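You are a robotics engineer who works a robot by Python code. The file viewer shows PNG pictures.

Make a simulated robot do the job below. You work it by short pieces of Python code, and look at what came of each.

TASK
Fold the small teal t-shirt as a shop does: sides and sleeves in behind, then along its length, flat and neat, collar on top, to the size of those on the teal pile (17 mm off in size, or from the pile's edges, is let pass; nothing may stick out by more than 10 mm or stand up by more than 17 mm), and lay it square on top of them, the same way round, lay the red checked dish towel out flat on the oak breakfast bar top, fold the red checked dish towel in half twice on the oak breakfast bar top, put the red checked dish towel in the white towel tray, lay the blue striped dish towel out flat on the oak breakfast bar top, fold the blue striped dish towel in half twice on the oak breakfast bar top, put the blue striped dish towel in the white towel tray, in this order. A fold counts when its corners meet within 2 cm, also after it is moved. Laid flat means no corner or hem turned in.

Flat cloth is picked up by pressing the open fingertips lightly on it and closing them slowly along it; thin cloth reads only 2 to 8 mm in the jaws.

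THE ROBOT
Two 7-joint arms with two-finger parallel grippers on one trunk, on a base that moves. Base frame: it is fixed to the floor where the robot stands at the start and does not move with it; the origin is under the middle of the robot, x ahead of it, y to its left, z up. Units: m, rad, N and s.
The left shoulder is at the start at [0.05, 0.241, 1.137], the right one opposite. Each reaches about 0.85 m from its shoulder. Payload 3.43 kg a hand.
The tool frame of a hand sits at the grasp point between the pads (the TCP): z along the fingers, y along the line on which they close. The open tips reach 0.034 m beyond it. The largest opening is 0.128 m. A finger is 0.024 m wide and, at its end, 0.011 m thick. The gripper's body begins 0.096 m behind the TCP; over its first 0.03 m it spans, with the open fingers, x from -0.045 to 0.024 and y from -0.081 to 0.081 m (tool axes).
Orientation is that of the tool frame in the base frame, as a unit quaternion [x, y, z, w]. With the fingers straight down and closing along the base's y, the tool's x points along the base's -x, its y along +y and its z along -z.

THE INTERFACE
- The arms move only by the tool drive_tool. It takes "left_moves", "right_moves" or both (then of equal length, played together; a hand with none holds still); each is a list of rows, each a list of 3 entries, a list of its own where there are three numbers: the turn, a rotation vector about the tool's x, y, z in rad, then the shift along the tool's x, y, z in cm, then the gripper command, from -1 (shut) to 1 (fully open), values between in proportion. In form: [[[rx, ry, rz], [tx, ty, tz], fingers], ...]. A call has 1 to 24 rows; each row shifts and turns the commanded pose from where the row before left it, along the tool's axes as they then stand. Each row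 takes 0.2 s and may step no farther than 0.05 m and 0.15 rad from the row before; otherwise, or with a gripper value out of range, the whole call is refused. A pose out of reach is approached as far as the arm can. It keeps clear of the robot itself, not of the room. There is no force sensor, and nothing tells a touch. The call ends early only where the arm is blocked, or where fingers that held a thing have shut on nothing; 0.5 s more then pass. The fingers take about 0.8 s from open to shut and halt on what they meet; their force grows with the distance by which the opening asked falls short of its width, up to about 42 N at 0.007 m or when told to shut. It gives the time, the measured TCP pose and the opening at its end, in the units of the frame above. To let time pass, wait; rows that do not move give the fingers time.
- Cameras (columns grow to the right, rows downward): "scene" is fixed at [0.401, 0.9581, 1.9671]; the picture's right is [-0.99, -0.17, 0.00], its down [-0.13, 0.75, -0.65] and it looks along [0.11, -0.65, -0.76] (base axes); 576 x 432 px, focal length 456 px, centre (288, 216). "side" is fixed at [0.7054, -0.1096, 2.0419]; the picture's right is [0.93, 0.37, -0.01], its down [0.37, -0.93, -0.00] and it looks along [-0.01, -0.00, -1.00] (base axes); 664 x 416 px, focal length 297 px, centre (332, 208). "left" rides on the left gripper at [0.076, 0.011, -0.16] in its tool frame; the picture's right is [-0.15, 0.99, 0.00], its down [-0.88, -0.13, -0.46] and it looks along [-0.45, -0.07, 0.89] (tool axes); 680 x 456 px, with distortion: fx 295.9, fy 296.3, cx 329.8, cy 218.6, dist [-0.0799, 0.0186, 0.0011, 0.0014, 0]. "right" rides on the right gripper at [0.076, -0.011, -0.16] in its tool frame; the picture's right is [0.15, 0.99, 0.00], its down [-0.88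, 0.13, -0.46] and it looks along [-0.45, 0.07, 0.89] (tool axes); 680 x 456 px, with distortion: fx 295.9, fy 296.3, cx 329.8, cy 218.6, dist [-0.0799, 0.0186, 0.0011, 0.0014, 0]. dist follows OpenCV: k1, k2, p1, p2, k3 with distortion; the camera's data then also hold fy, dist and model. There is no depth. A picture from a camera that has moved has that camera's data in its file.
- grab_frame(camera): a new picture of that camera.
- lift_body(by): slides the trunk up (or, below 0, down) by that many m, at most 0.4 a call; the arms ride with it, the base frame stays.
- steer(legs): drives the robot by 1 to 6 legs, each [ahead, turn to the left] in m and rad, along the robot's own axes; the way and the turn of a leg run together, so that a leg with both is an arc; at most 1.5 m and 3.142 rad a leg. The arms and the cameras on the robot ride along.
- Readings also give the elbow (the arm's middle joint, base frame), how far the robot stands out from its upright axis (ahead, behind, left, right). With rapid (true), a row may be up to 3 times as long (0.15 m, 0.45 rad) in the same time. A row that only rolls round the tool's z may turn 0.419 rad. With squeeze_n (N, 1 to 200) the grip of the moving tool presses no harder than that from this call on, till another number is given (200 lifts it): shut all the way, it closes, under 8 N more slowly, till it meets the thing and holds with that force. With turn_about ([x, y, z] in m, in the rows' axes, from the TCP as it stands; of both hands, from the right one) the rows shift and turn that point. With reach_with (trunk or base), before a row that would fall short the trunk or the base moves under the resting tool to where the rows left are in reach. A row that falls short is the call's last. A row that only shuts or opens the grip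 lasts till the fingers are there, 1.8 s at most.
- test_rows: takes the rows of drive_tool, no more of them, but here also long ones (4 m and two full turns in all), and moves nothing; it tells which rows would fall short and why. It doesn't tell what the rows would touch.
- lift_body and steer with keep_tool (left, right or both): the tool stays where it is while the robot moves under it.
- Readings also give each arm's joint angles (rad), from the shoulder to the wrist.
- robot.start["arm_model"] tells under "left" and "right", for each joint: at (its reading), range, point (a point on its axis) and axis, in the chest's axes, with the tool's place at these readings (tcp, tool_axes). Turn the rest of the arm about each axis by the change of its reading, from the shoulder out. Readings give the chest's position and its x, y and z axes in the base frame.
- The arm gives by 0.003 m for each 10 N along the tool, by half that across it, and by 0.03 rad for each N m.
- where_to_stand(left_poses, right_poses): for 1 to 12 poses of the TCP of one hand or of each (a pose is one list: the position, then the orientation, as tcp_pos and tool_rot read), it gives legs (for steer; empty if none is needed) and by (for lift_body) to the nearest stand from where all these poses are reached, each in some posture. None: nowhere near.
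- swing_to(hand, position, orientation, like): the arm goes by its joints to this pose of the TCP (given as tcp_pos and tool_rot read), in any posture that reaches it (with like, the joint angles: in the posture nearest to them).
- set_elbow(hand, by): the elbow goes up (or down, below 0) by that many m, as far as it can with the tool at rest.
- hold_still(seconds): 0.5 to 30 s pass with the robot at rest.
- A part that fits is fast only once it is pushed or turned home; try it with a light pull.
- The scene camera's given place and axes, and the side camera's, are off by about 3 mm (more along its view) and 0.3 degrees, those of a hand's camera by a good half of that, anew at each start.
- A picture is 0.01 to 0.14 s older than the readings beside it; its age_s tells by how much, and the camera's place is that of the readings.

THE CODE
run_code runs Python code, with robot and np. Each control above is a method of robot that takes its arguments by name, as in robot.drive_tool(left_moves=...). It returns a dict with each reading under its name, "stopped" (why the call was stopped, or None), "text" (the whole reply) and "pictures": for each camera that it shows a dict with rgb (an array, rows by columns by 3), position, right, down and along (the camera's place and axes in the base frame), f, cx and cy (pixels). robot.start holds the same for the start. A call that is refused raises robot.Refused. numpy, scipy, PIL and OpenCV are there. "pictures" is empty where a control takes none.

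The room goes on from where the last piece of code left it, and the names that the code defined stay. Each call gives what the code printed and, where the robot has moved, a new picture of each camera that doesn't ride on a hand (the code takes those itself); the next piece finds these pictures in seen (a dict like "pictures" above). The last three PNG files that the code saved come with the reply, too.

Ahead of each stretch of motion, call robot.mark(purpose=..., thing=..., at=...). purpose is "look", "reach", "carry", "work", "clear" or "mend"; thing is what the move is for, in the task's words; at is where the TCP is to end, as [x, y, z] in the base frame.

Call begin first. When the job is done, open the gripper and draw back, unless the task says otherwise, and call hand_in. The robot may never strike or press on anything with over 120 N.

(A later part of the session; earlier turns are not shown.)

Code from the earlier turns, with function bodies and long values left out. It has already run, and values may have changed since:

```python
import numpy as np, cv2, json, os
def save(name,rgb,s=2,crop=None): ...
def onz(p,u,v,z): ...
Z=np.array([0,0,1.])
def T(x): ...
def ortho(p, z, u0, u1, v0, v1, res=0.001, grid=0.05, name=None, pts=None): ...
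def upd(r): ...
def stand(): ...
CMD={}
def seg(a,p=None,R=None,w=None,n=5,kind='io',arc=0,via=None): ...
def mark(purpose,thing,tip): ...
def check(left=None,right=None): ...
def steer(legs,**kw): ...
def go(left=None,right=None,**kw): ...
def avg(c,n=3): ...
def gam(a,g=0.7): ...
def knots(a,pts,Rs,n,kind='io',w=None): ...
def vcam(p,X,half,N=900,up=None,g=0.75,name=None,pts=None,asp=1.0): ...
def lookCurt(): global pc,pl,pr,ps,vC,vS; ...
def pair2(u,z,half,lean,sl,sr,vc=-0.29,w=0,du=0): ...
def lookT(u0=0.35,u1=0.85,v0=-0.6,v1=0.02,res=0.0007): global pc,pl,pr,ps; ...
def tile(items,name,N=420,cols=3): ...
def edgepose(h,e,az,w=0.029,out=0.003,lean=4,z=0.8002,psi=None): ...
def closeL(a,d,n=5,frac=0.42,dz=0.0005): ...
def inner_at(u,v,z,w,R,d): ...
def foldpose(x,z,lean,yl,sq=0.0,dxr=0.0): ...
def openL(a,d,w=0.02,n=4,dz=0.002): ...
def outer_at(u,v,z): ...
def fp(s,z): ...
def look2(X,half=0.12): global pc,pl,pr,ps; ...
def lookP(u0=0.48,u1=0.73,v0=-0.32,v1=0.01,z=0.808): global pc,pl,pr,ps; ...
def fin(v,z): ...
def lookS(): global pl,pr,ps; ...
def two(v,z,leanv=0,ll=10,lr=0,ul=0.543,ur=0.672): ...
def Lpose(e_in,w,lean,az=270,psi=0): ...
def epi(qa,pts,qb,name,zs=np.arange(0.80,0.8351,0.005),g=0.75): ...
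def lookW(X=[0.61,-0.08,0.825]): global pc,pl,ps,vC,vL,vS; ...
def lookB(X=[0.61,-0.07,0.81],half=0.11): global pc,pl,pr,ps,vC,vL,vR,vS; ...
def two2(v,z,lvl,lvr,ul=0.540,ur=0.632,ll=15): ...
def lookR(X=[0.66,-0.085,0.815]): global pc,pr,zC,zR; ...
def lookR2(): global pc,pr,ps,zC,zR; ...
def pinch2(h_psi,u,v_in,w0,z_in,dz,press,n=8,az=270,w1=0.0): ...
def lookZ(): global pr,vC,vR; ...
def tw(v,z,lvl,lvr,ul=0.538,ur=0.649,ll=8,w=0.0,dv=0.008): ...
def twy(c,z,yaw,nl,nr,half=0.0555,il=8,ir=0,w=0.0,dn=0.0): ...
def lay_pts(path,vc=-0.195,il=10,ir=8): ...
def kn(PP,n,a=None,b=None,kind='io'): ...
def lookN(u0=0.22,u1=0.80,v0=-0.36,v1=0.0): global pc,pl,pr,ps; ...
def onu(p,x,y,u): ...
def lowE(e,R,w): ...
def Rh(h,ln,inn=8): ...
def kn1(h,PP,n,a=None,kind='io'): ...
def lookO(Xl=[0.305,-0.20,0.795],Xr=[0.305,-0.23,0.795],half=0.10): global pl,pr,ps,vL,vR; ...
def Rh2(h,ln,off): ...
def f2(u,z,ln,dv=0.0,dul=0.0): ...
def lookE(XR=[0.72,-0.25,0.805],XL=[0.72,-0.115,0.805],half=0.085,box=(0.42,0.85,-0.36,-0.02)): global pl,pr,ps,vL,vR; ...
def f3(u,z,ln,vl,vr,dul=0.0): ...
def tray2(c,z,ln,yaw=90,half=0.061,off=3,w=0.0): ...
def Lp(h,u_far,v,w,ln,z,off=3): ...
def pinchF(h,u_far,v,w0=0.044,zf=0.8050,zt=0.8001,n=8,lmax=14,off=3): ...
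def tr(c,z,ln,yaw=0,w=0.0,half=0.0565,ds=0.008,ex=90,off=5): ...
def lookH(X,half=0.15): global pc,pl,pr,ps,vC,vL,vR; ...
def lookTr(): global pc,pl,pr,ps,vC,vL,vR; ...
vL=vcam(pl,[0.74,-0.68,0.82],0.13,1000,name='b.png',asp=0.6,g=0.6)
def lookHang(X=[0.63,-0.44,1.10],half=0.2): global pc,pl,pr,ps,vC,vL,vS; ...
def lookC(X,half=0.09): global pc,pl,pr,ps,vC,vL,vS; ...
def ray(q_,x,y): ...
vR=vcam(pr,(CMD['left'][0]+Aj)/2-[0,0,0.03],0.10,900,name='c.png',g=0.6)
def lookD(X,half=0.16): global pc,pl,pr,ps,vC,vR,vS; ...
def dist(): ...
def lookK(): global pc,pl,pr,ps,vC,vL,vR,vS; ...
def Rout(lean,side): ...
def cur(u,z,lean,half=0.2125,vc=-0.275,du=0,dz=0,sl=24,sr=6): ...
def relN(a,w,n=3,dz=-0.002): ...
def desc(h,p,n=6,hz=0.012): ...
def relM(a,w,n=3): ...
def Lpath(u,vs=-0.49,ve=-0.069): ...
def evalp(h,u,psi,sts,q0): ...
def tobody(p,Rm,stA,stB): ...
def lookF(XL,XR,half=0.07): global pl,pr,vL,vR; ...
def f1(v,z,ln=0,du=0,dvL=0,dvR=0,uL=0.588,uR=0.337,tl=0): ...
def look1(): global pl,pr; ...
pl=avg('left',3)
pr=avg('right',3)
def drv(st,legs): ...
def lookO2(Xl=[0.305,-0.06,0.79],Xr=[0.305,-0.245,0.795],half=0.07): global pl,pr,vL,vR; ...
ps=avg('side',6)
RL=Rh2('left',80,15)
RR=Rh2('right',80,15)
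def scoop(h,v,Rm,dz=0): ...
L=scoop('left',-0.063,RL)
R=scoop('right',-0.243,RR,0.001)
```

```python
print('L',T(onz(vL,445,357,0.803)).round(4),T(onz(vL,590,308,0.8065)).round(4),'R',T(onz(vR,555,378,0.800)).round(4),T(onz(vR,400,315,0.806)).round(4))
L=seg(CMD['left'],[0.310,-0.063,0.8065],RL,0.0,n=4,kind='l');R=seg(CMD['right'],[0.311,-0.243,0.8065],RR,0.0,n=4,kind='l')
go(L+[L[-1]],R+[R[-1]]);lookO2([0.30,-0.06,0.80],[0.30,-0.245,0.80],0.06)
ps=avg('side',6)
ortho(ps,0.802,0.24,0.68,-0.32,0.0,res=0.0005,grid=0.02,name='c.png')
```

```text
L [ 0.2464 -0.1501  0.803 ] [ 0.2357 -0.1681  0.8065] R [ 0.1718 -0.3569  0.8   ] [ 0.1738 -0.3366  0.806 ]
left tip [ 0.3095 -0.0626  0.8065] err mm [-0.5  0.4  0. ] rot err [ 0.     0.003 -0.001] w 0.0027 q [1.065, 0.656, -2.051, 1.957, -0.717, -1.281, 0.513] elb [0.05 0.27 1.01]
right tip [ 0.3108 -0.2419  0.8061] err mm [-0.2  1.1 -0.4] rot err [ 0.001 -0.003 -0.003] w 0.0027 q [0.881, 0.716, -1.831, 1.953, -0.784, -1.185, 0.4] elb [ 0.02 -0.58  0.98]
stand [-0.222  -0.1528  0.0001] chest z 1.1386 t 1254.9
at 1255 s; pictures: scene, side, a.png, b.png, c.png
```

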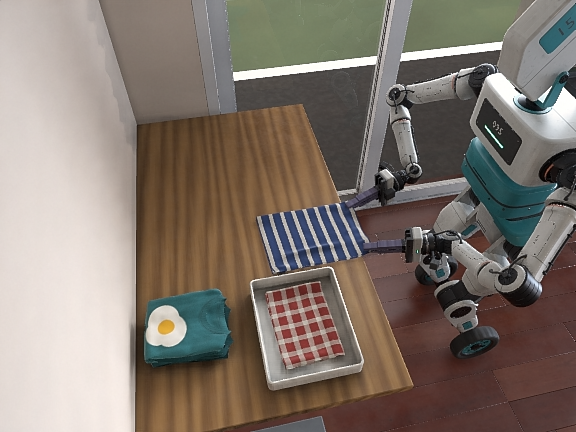

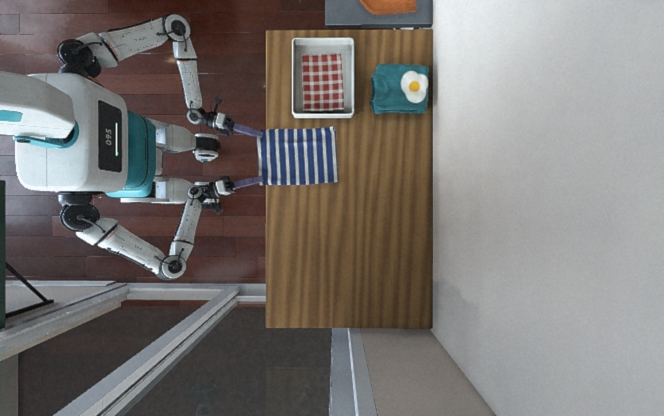

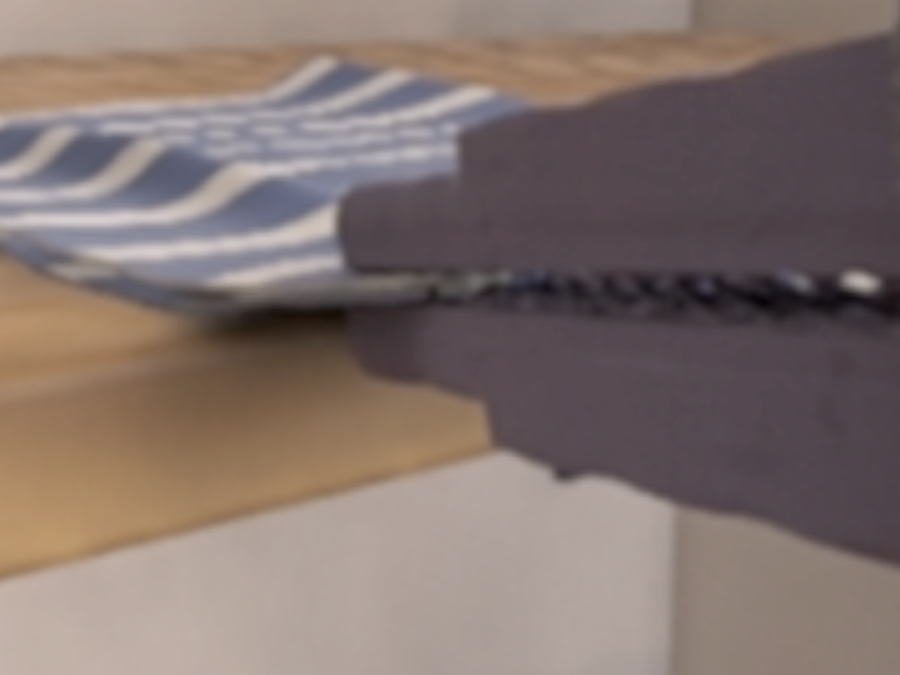

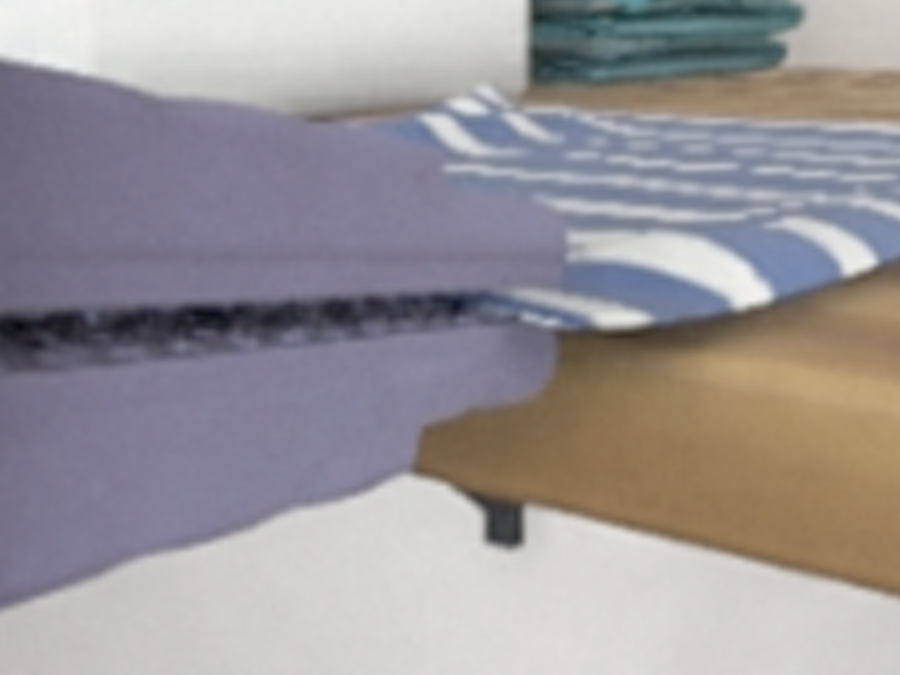

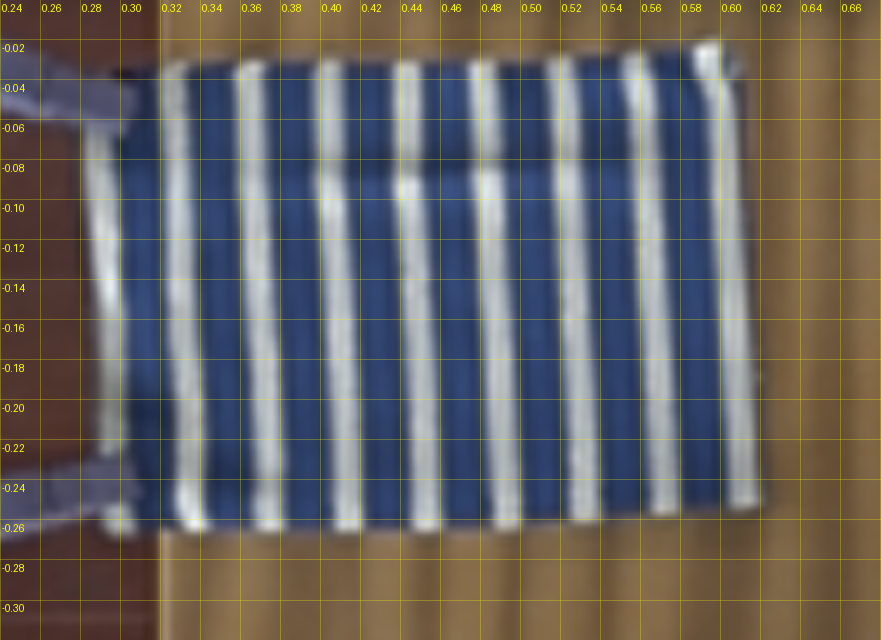

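```python
mark('work','blue striped dish towel',[0.579,-0.051,0.813])
F0={'left':np.array([0.310,-0.063]),'right':np.array([0.311,-0.243])};F1={'left':np.array([0.579,-0.051]),'right':np.array([0.598,-0.233])}
def f2(s,hf,ln,off=12,dL=(0,0),dR=(0,0),z=None):
    o=[]
    for h,d in (('left',dL),('right',dR)):
        p=F0[h]+s*(F1[h]-F0[h])+np.array(d);D=F1[h][0]-F0[h][0]
        o.append((np.array([p[0],p[1],0.803+hf*D if z is None else z]),Rh2(h,ln,off),0.))
    return o
L,R=kn([f2(0.13,0.18,64,15),f2(0.30,0.38,42,14),f2(0.48,0.49,22,13)],14)
print(check(L,R));go(L,R)
steer([[0.25,0]],keep_tool='both');print(stand())
L,R=kn([f2(0.64,0.355,10,12),f2(0.79,0.21,0,11),f2(0.915,0.09,-6,10)],12)
print(check(L,R));go(L,R)
def look2():
    global pl,pr,ps
    pl=avg('left',3);pr=avg('right',3);ps=avg('side',5)
    ortho(pl,0.805,0.42,0.66,-0.15,0.0,res=0.0003,grid=0.02,name='a.png')
    ortho(pr,0.805,0.42,0.66,-0.30,-0.15,res=0.0003,grid=0.02,name='b.png')
    save('c.png',np.hstack([gam(pl['rgb'],0.8),gam(pr['rgb'],0.8)])[:330],1.15)
look2()
```

```text
every row is in reach
left tip [ 0.4393 -0.0567  0.9347] err mm [ 0.1  0.5 -0.1] rot err [ 0.003 -0.004 -0.003] w 0.0027 q [1.782, 0.417, -1.806, 1.225, 1.693, -1.066, -0.813] elb [0.11 0.2  1.2 ]
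right tip [ 0.4491 -0.2383  0.9438] err mm [ 0.4 -0.1  0.2] rot err [-0.004 -0.005 -0.002] w 0.0027 q [1.656, 0.396, -1.559, 1.162, 1.518, -1.211, -0.827] elb [ 0.12 -0.49  1.16]
stand [-0.222  -0.1528  0.0001] chest z 1.1387 t 1258.9
[ 0.0181 -0.151  -0.0019]
every row is in reach
left tip [ 0.5561 -0.0526  0.8274] err mm [-0.  -0.6  0.2] rot err [-0.002 -0.004  0.   ] w 0.0027 q [1.648, 0.394, -1.866, 1.222, 1.932, -1.295, -0.813] elb [0.36 0.19 1.16]
right tip [ 0.5733 -0.2338  0.8289] err mm [-0.3  0.1  0.1] rot err [ 0.001 -0.003  0.003] w 0.0027 q [1.501, 0.325, -1.597, 1.082, 1.735, -1.449, -0.826] elb [ 0.37 -0.47  1.12]
stand [ 0.0181 -0.151  -0.0019] chest z 1.138 t 1267.5
at 1268 s; pictures: scene, side, a.png, b.png, c.png
```

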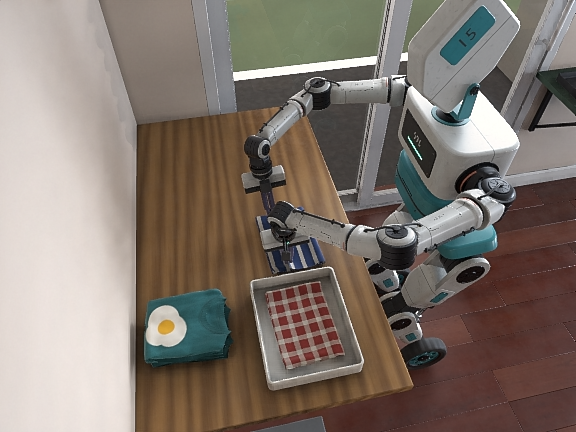

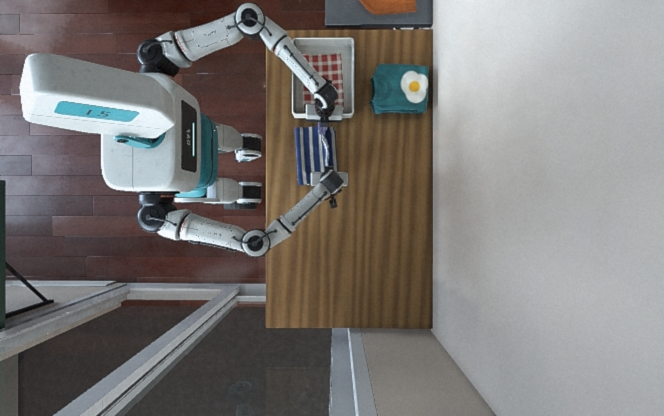

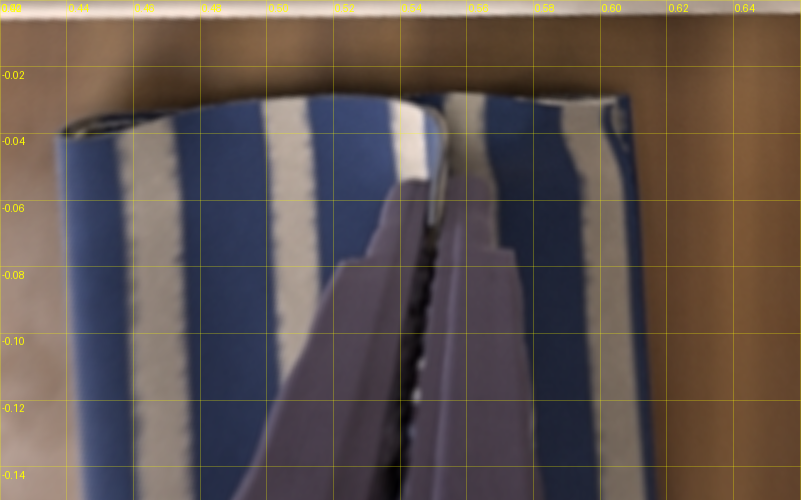

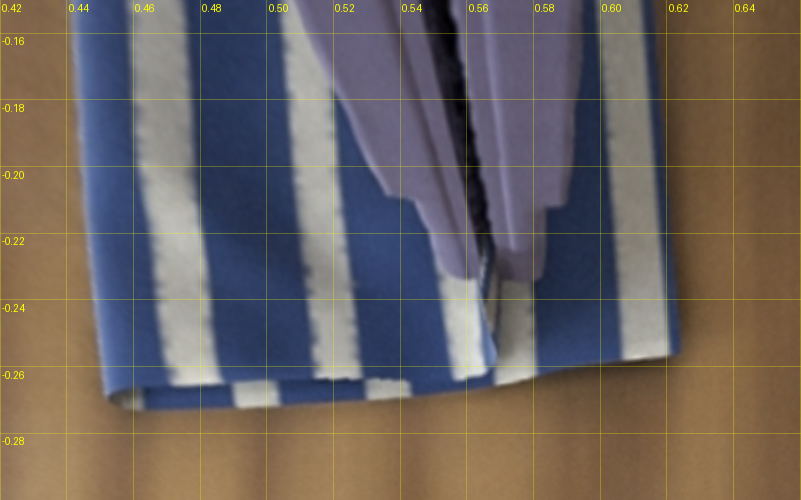

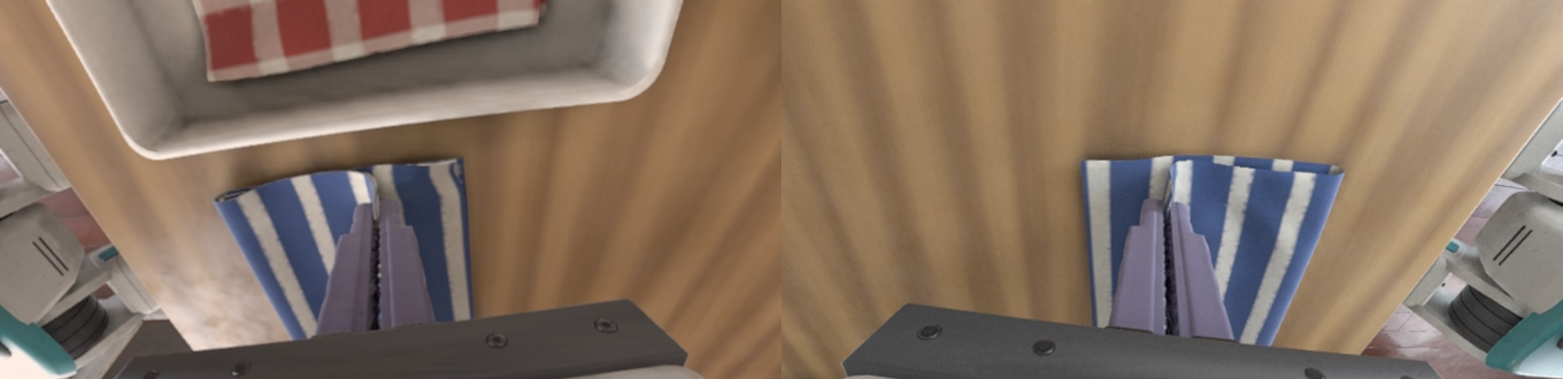

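```python
L,R=kn([f2(0.975,0,-8,10,z=0.824),f2(1.0,0,-11,10,z=0.814,dL=(0.001,-0.001),dR=(0.002,0.0))],6)
print(check(L,R));go(L,R);look2()
```

```text
every row is in reach
left tip [ 0.5803 -0.0529  0.8139] err mm [ 0.3 -0.9 -0.1] rot err [ 0.003  0.001 -0.001] w 0.0027 q [1.564, 0.234, -1.831, 0.846, 1.995, -1.438, -1.0] elb [0.38 0.14 1.13]
right tip [ 0.5993 -0.2326  0.8149] err mm [-0.7  0.4  0.9] rot err [ 0.001 -0.006  0.005] w 0.0027 q [1.466, 0.117, -1.58, 0.628, 1.772, -1.55, -1.059] elb [ 0.38 -0.41  1.11]
stand [ 0.0182 -0.151  -0.0019] chest z 1.138 t 1269.2
at 1269 s; pictures: scene, side, a.png, b.png, c.png
```

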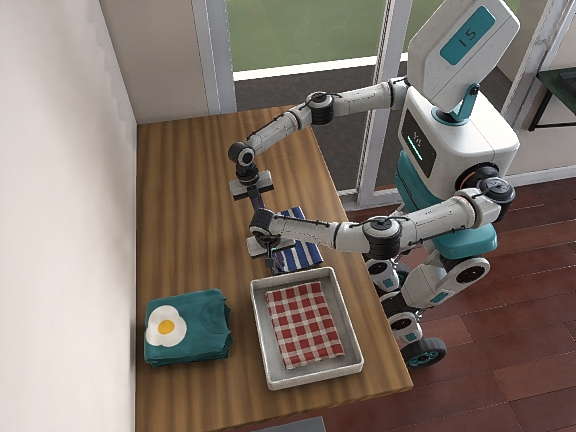

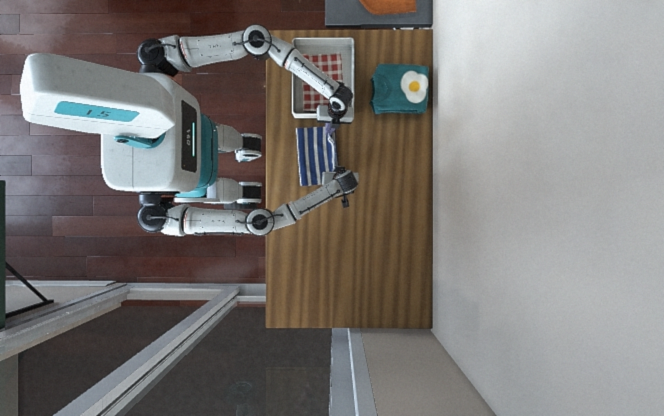

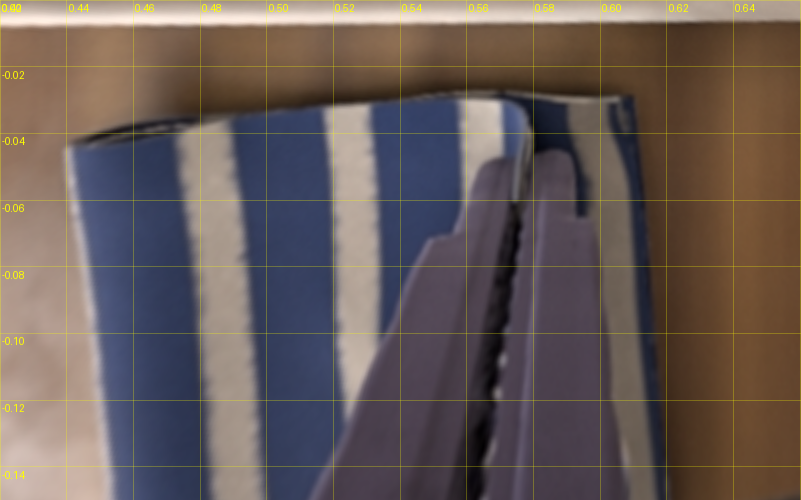

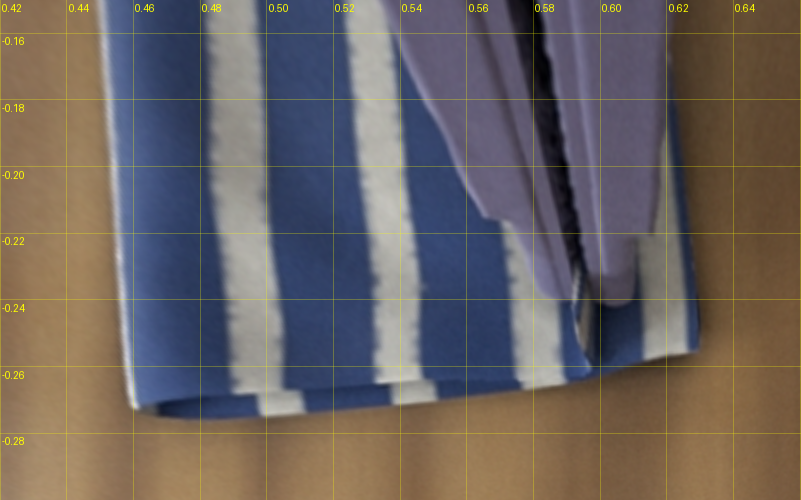

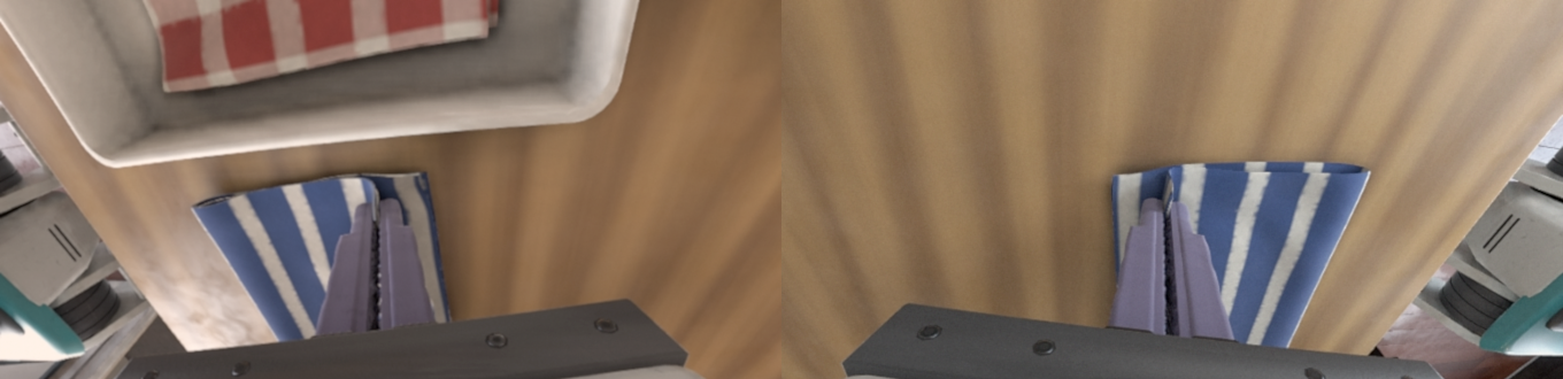

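```python
mark('clear','blue striped dish towel',[0.585,-0.055,0.875])
U_=np.array([1.,0,0])
Lo=openL(CMD['left'],U_,0.036);Ro=openL(CMD['right'],U_,0.034);Lo+=[Lo[-1]];Ro+=[Ro[-1]]
a=Lo[-1];b=Ro[-1]
L2=knots(a,[a[0]+[0.004,0,0.022],a[0]+[-0.012,-0.008,0.062]],[Rh2('left',-7,10),Rh2('left',3,10)],7,w=[0.036,0.036])
R2=knots(b,[b[0]+[0.004,0,0.022],b[0]+[-0.02,0.0,0.062]],[Rh2('right',-7,10),Rh2('right',3,10)],7,w=[0.034,0.034])
t=check(Lo+L2,Ro+R2);print(t)
if 'every row' in t:
    go(Lo+L2,Ro+R2);look2()
```

```text
every row is in reach
left tip [ 0.5866 -0.0603  0.8786] err mm [ 0.6 -0.3  0.6] rot err [-0.002 -0.005 -0.002] w 0.0357 q [1.766, 0.407, -1.873, 1.29, 1.888, -1.241, -0.757] elb [0.36 0.19 1.19]
right tip [ 0.5962 -0.2327  0.8784] err mm [-0.8  0.3  0.4] rot err [-0.    -0.001 -0.003] w 0.0344 q [1.613, 0.377, -1.62, 1.213, 1.698, -1.389, -0.747] elb [ 0.37 -0.49  1.15]
stand [ 0.0182 -0.151  -0.0019] chest z 1.1365 t 1272.7
at 1273 s; pictures: scene, side, a.png, b.png, c.png
```

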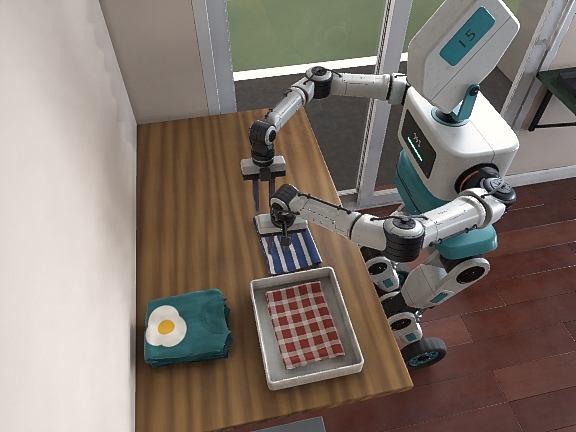

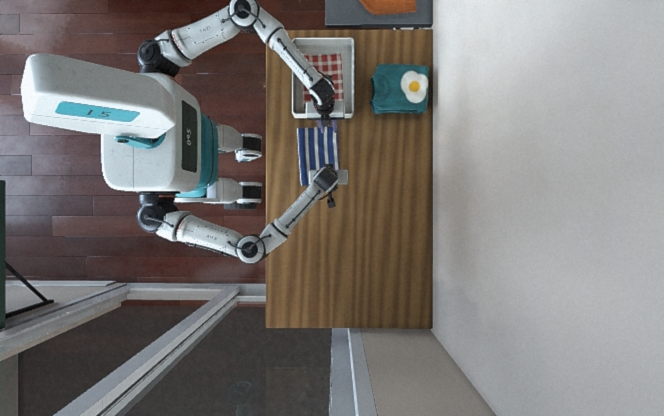

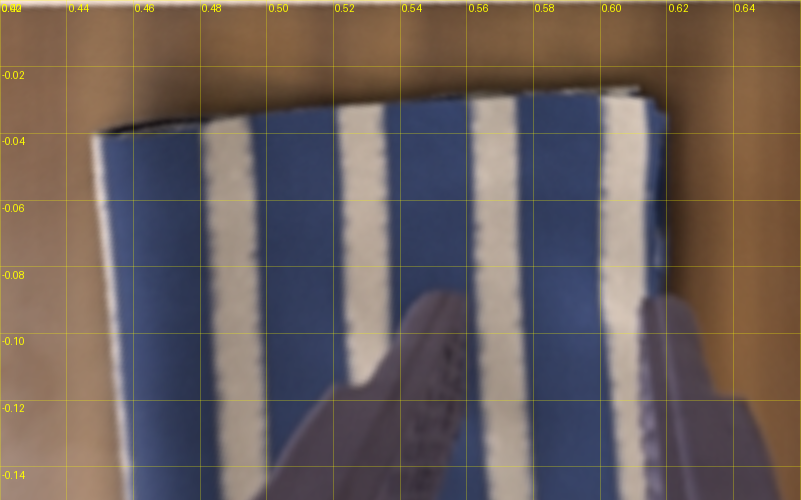

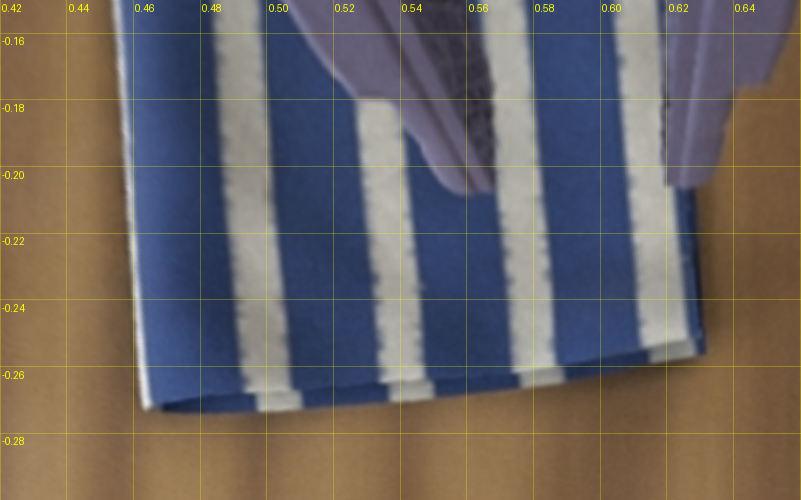

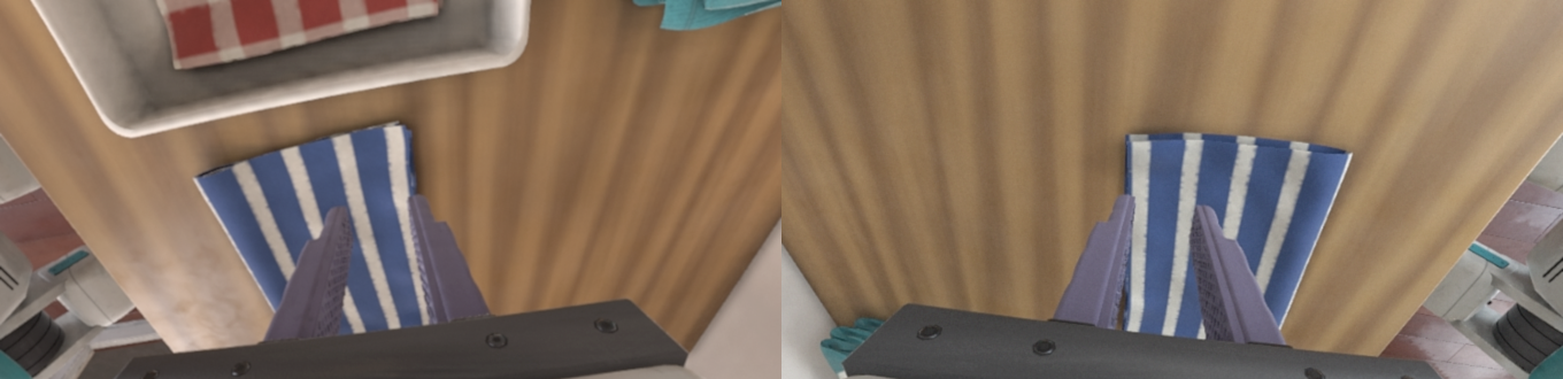

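```python
upd(robot.hold_still(seconds=1.5))
mark('reach','blue striped dish towel',[0.486,-0.232,0.803])
pR=pinchF('right',0.489,-0.232,w0=0.036,zf=0.8042,zt=0.8003,n=7,lmax=12,off=3)
RLs=Rh2('left',52,18)
R=knots(CMD['right'],[[0.50,-0.232,0.86],pR[0][0]+Z*0.016,pR[0][0]],[Rh2('right',5,6),pR[0][1],pR[0][1]],12,w=[0.036]*3)
L=knots(CMD['left'],[[0.50,-0.075,0.875],[0.43,-0.10,0.845]],[Rh2('left',28,15),RLs],12,w=[0.04,0.04])
R=R+pR+[pR[-1]]
t=check(L,R);print(t)
if 'every row' in t:
    go(L,R)
    pl=avg('left',3);pr=avg('right',3)
    vcam(pr,[0.50,-0.25,0.81],0.08,900,name='a.png',asp=0.6);vcam(pl,[0.50,-0.18,0.81],0.10,900,name='b.png',asp=0.6)
    save('c.png',np.hstack([gam(pl['rgb'],0.8),gam(pr['rgb'],0.8)])[:330],1.15)
```

```text
every row is in reach
left tip [ 0.4305 -0.0997  0.8453] err mm [0.5 0.3 0.3] rot err [-0.004  0.001  0.002] w 0.0388 q [1.52, 0.562, -2.187, 2.494, 0.056, -1.44, 0.559] elb [0.34 0.24 1.11]
right tip [ 0.4845 -0.2314  0.8042] err mm [-1.   0.6  0.7] rot err [-0.003 -0.001  0.005] w 0.0046 q [1.592, 0.51, -1.817, 1.873, 1.312, -1.253, -0.157] elb [ 0.35 -0.53  1.14]
stand [ 0.0182 -0.151  -0.0019] chest z 1.137 t 1278.9
at 1279 s; pictures: scene, side, a.png, b.png, c.png
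```

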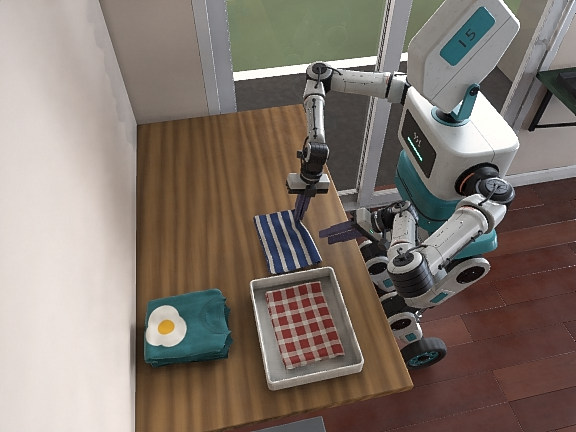

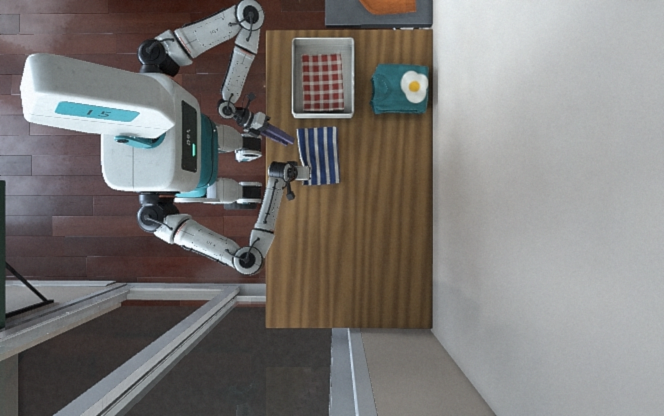

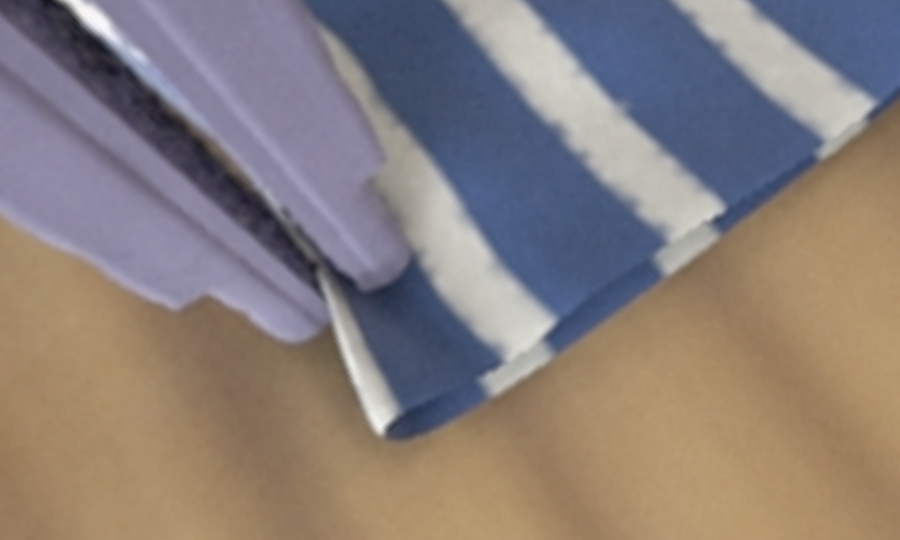

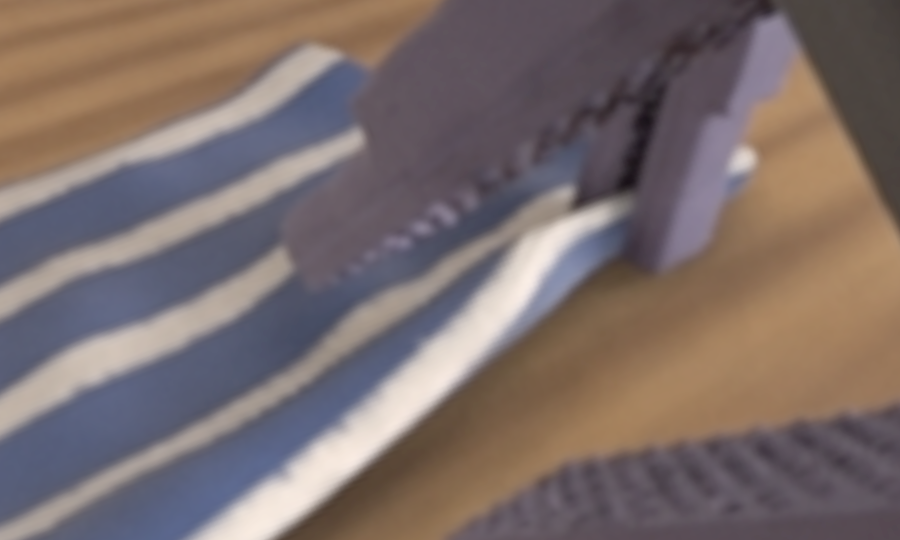

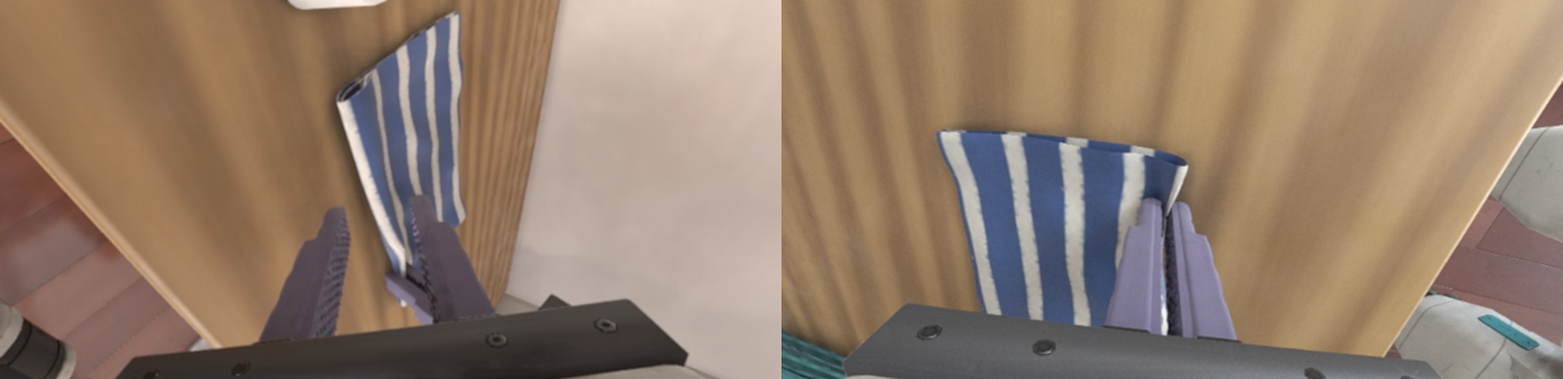

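```python
mark('reach','blue striped dish towel',[0.478,-0.065,0.815])
R=knots(CMD['right'],[[0.484,-0.232,0.828],[0.487,-0.231,0.853]],[Rh2('right',22,8),Rh2('right',35,14)],8)
eL=lowE([0.443,-0.145,0.8135],RLs,0.04)
L=seg(CMD['left'],*eL,n=8)
t=check(L,R);print(t)
def look3(XL=[0.49,-0.12,0.82],XR=[0.50,-0.25,0.83],hl=0.10,hr=0.08):
    global pl,pr,vL,vR
    pl=avg('left',3);pr=avg('right',3)
    vR=vcam(pr,XR,hr,900,name='a.png',asp=0.6);vL=vcam(pl,XL,hl,900,name='b.png',asp=0.6)
    save('c.png',np.hstack([gam(pl['rgb'],0.8),gam(pr['rgb'],0.8)])[:330],1.15)
if 'every row' in t:
    go(L,R);look3()
```

```text
every row is in reach
left tip [ 0.4557 -0.145   0.8292] err mm [ 0.4  0.  -0.1] rot err [-0.004  0.003 -0.001] w 0.0388 q [1.477, 0.407, -2.121, 2.318, 0.124, -1.414, 0.564] elb [0.36 0.2  1.1 ]
right tip [ 0.4858 -0.2301  0.8534] err mm [-1.2  0.9  0.4] rot err [ 0.002 -0.002  0.003] w 0.0044 q [1.566, 0.745, -1.84, 2.283, 0.735, -1.152, 0.113] elb [ 0.31 -0.59  1.13]
stand [ 0.0182 -0.151  -0.0019] chest z 1.138 t 1281.2
at 1281 s; pictures: scene, side, a.png, b.png, c.png
```

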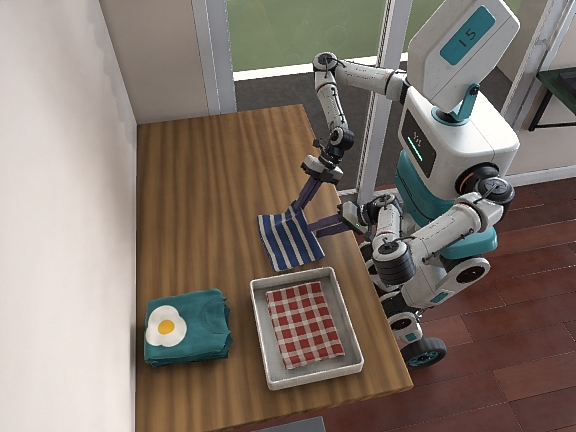

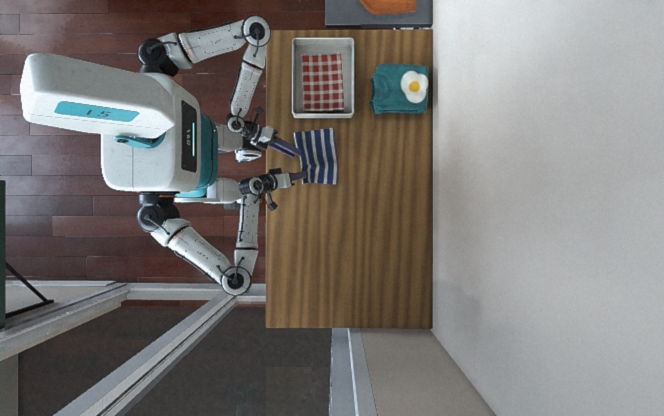

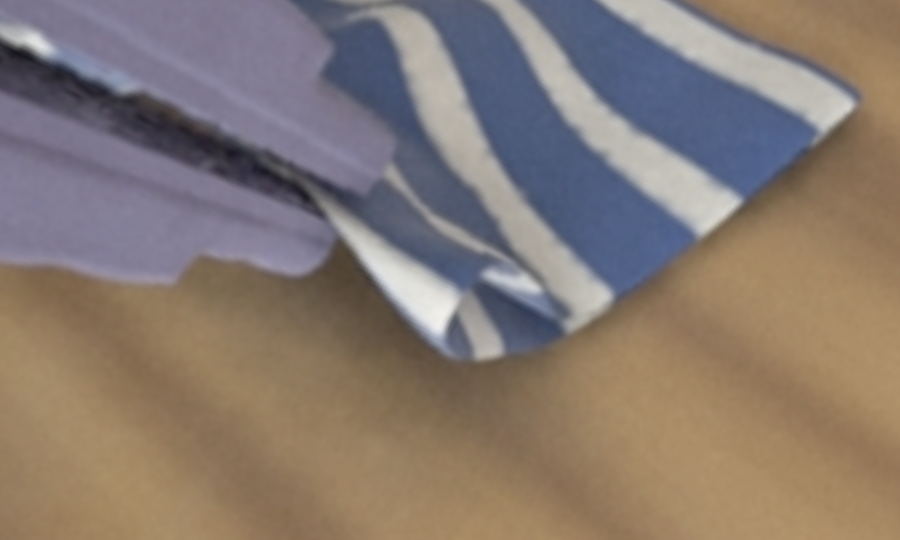

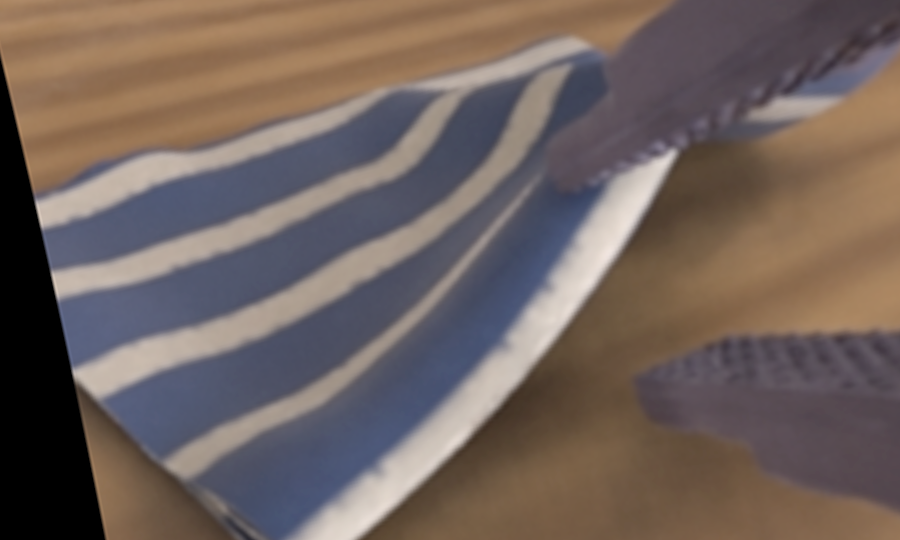

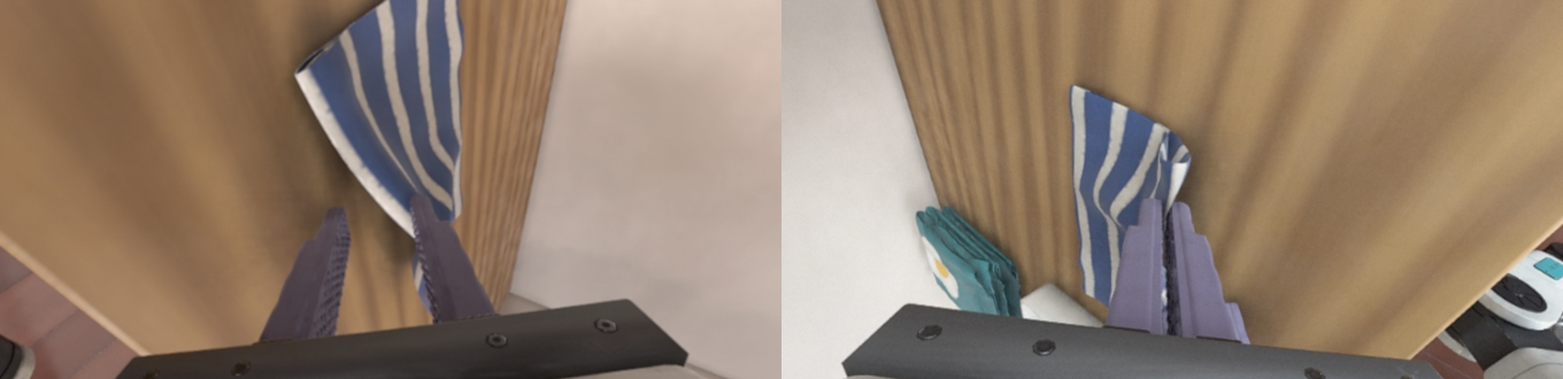

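```python
ps=avg('side',6)
ortho(ps,0.815,0.38,0.66,-0.30,0.0,res=0.0004,grid=0.02,name='a.png')
for x,y in [(360,540),(450,455),(540,360),(620,250),(675,155)]:
    print((x,y),[T(onz(vL,x,y,z)).round(3).tolist() for z in (0.805,0.815,0.825,0.835)])
print(T(onz(pl,297/1.15,73/1.15,0.806)))
```

```text
(360, 540) [[0.387, -0.231, 0.805], [0.381, -0.224, 0.815], [0.375, -0.217, 0.825], [0.369, -0.21, 0.835]]
(450, 455) [[0.386, -0.258, 0.805], [0.38, -0.249, 0.815], [0.374, -0.24, 0.825], [0.368, -0.231, 0.835]]
(540, 360) [[0.386, -0.294, 0.805], [0.38, -0.282, 0.815], [0.374, -0.27, 0.825], [0.368, -0.259, 0.835]]
(620, 250) [[0.391, -0.347, 0.805], [0.385, -0.331, 0.815], [0.379, -0.315, 0.825], [0.372, -0.299, 0.835]]
(675, 155) [[0.401, -0.408, 0.805], [0.394, -0.388, 0.815], [0.387, -0.367, 0.825], [0.38, -0.347, 0.835]]
[ 0.3904 -0.2213  0.806 ]
at 1281 s; pictures: a.png
```

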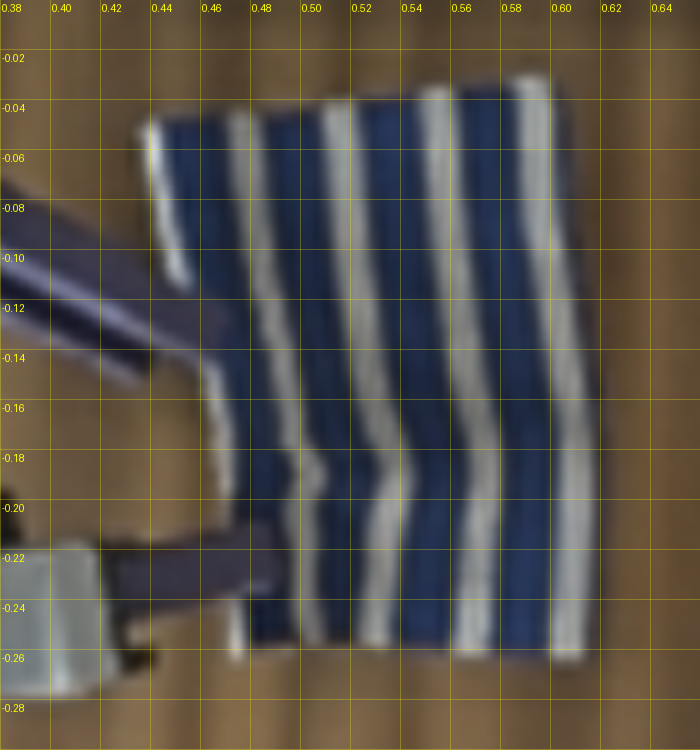

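```python
for x,y in [(360,540),(450,455),(540,360),(620,250),(675,155)]:
    print((x,y),[np.array(onz(vL,x,y,z)).round(3).tolist() for z in (0.805,0.815,0.825,0.835)])
print(onz(pl,297/1.15,73/1.15,0.806))
```

```text
(360, 540) [[0.446, -0.07, 0.805], [0.437, -0.066, 0.815], [0.429, -0.061, 0.825], [0.421, -0.057, 0.835]]
(450, 455) [[0.454, -0.095, 0.805], [0.445, -0.089, 0.815], [0.437, -0.083, 0.825], [0.428, -0.076, 0.835]]
(540, 360) [[0.468, -0.129, 0.805], [0.458, -0.12, 0.815], [0.448, -0.111, 0.825], [0.438, -0.102, 0.835]]
(620, 250) [[0.492, -0.175, 0.805], [0.481, -0.163, 0.815], [0.469, -0.151, 0.825], [0.457, -0.138, 0.835]]
(675, 155) [[0.525, -0.229, 0.805], [0.51, -0.212, 0.815], [0.496, -0.196, 0.825], [0.482, -0.18, 0.835]]
[ 0.4448 -0.0594  0.806 ]
at 1281 s; pictures: none, as the robot has not moved
```

```python
E=[(0.468,-0.152),(0.483,-0.148),(0.478,-0.122),(0.469,-0.095),(0.464,-0.075)]
L=kn1('left',[lowE([u,v,0.8135],RLs,0.036) for u,v in E],13)
t=check(L);print(t)
if 'every row' in t:
    go(L);look3([0.47,-0.07,0.815],hl=0.07)
```

```text
every row is in reach
left tip [ 0.475  -0.0748  0.8277] err mm [-0.1  0.2 -0. ] rot err [-0.004  0.003 -0.001] w 0.0357 q [1.527, 0.7, -2.197, 2.375, 0.017, -1.208, 0.494] elb [0.32 0.28 1.12]
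right tip [ 0.4859 -0.2299  0.8532] err mm [-1.1  1.1  0.2] rot err [ 0.001 -0.003  0.001] w 0.0044 q [1.567, 0.745, -1.838, 2.283, 0.738, -1.152, 0.112] elb [ 0.31 -0.59  1.13]
stand [ 0.0182 -0.151  -0.0019] chest z 1.137 t 1284.4
at 1284 s; pictures: scene, side, a.png, b.png, c.png
```

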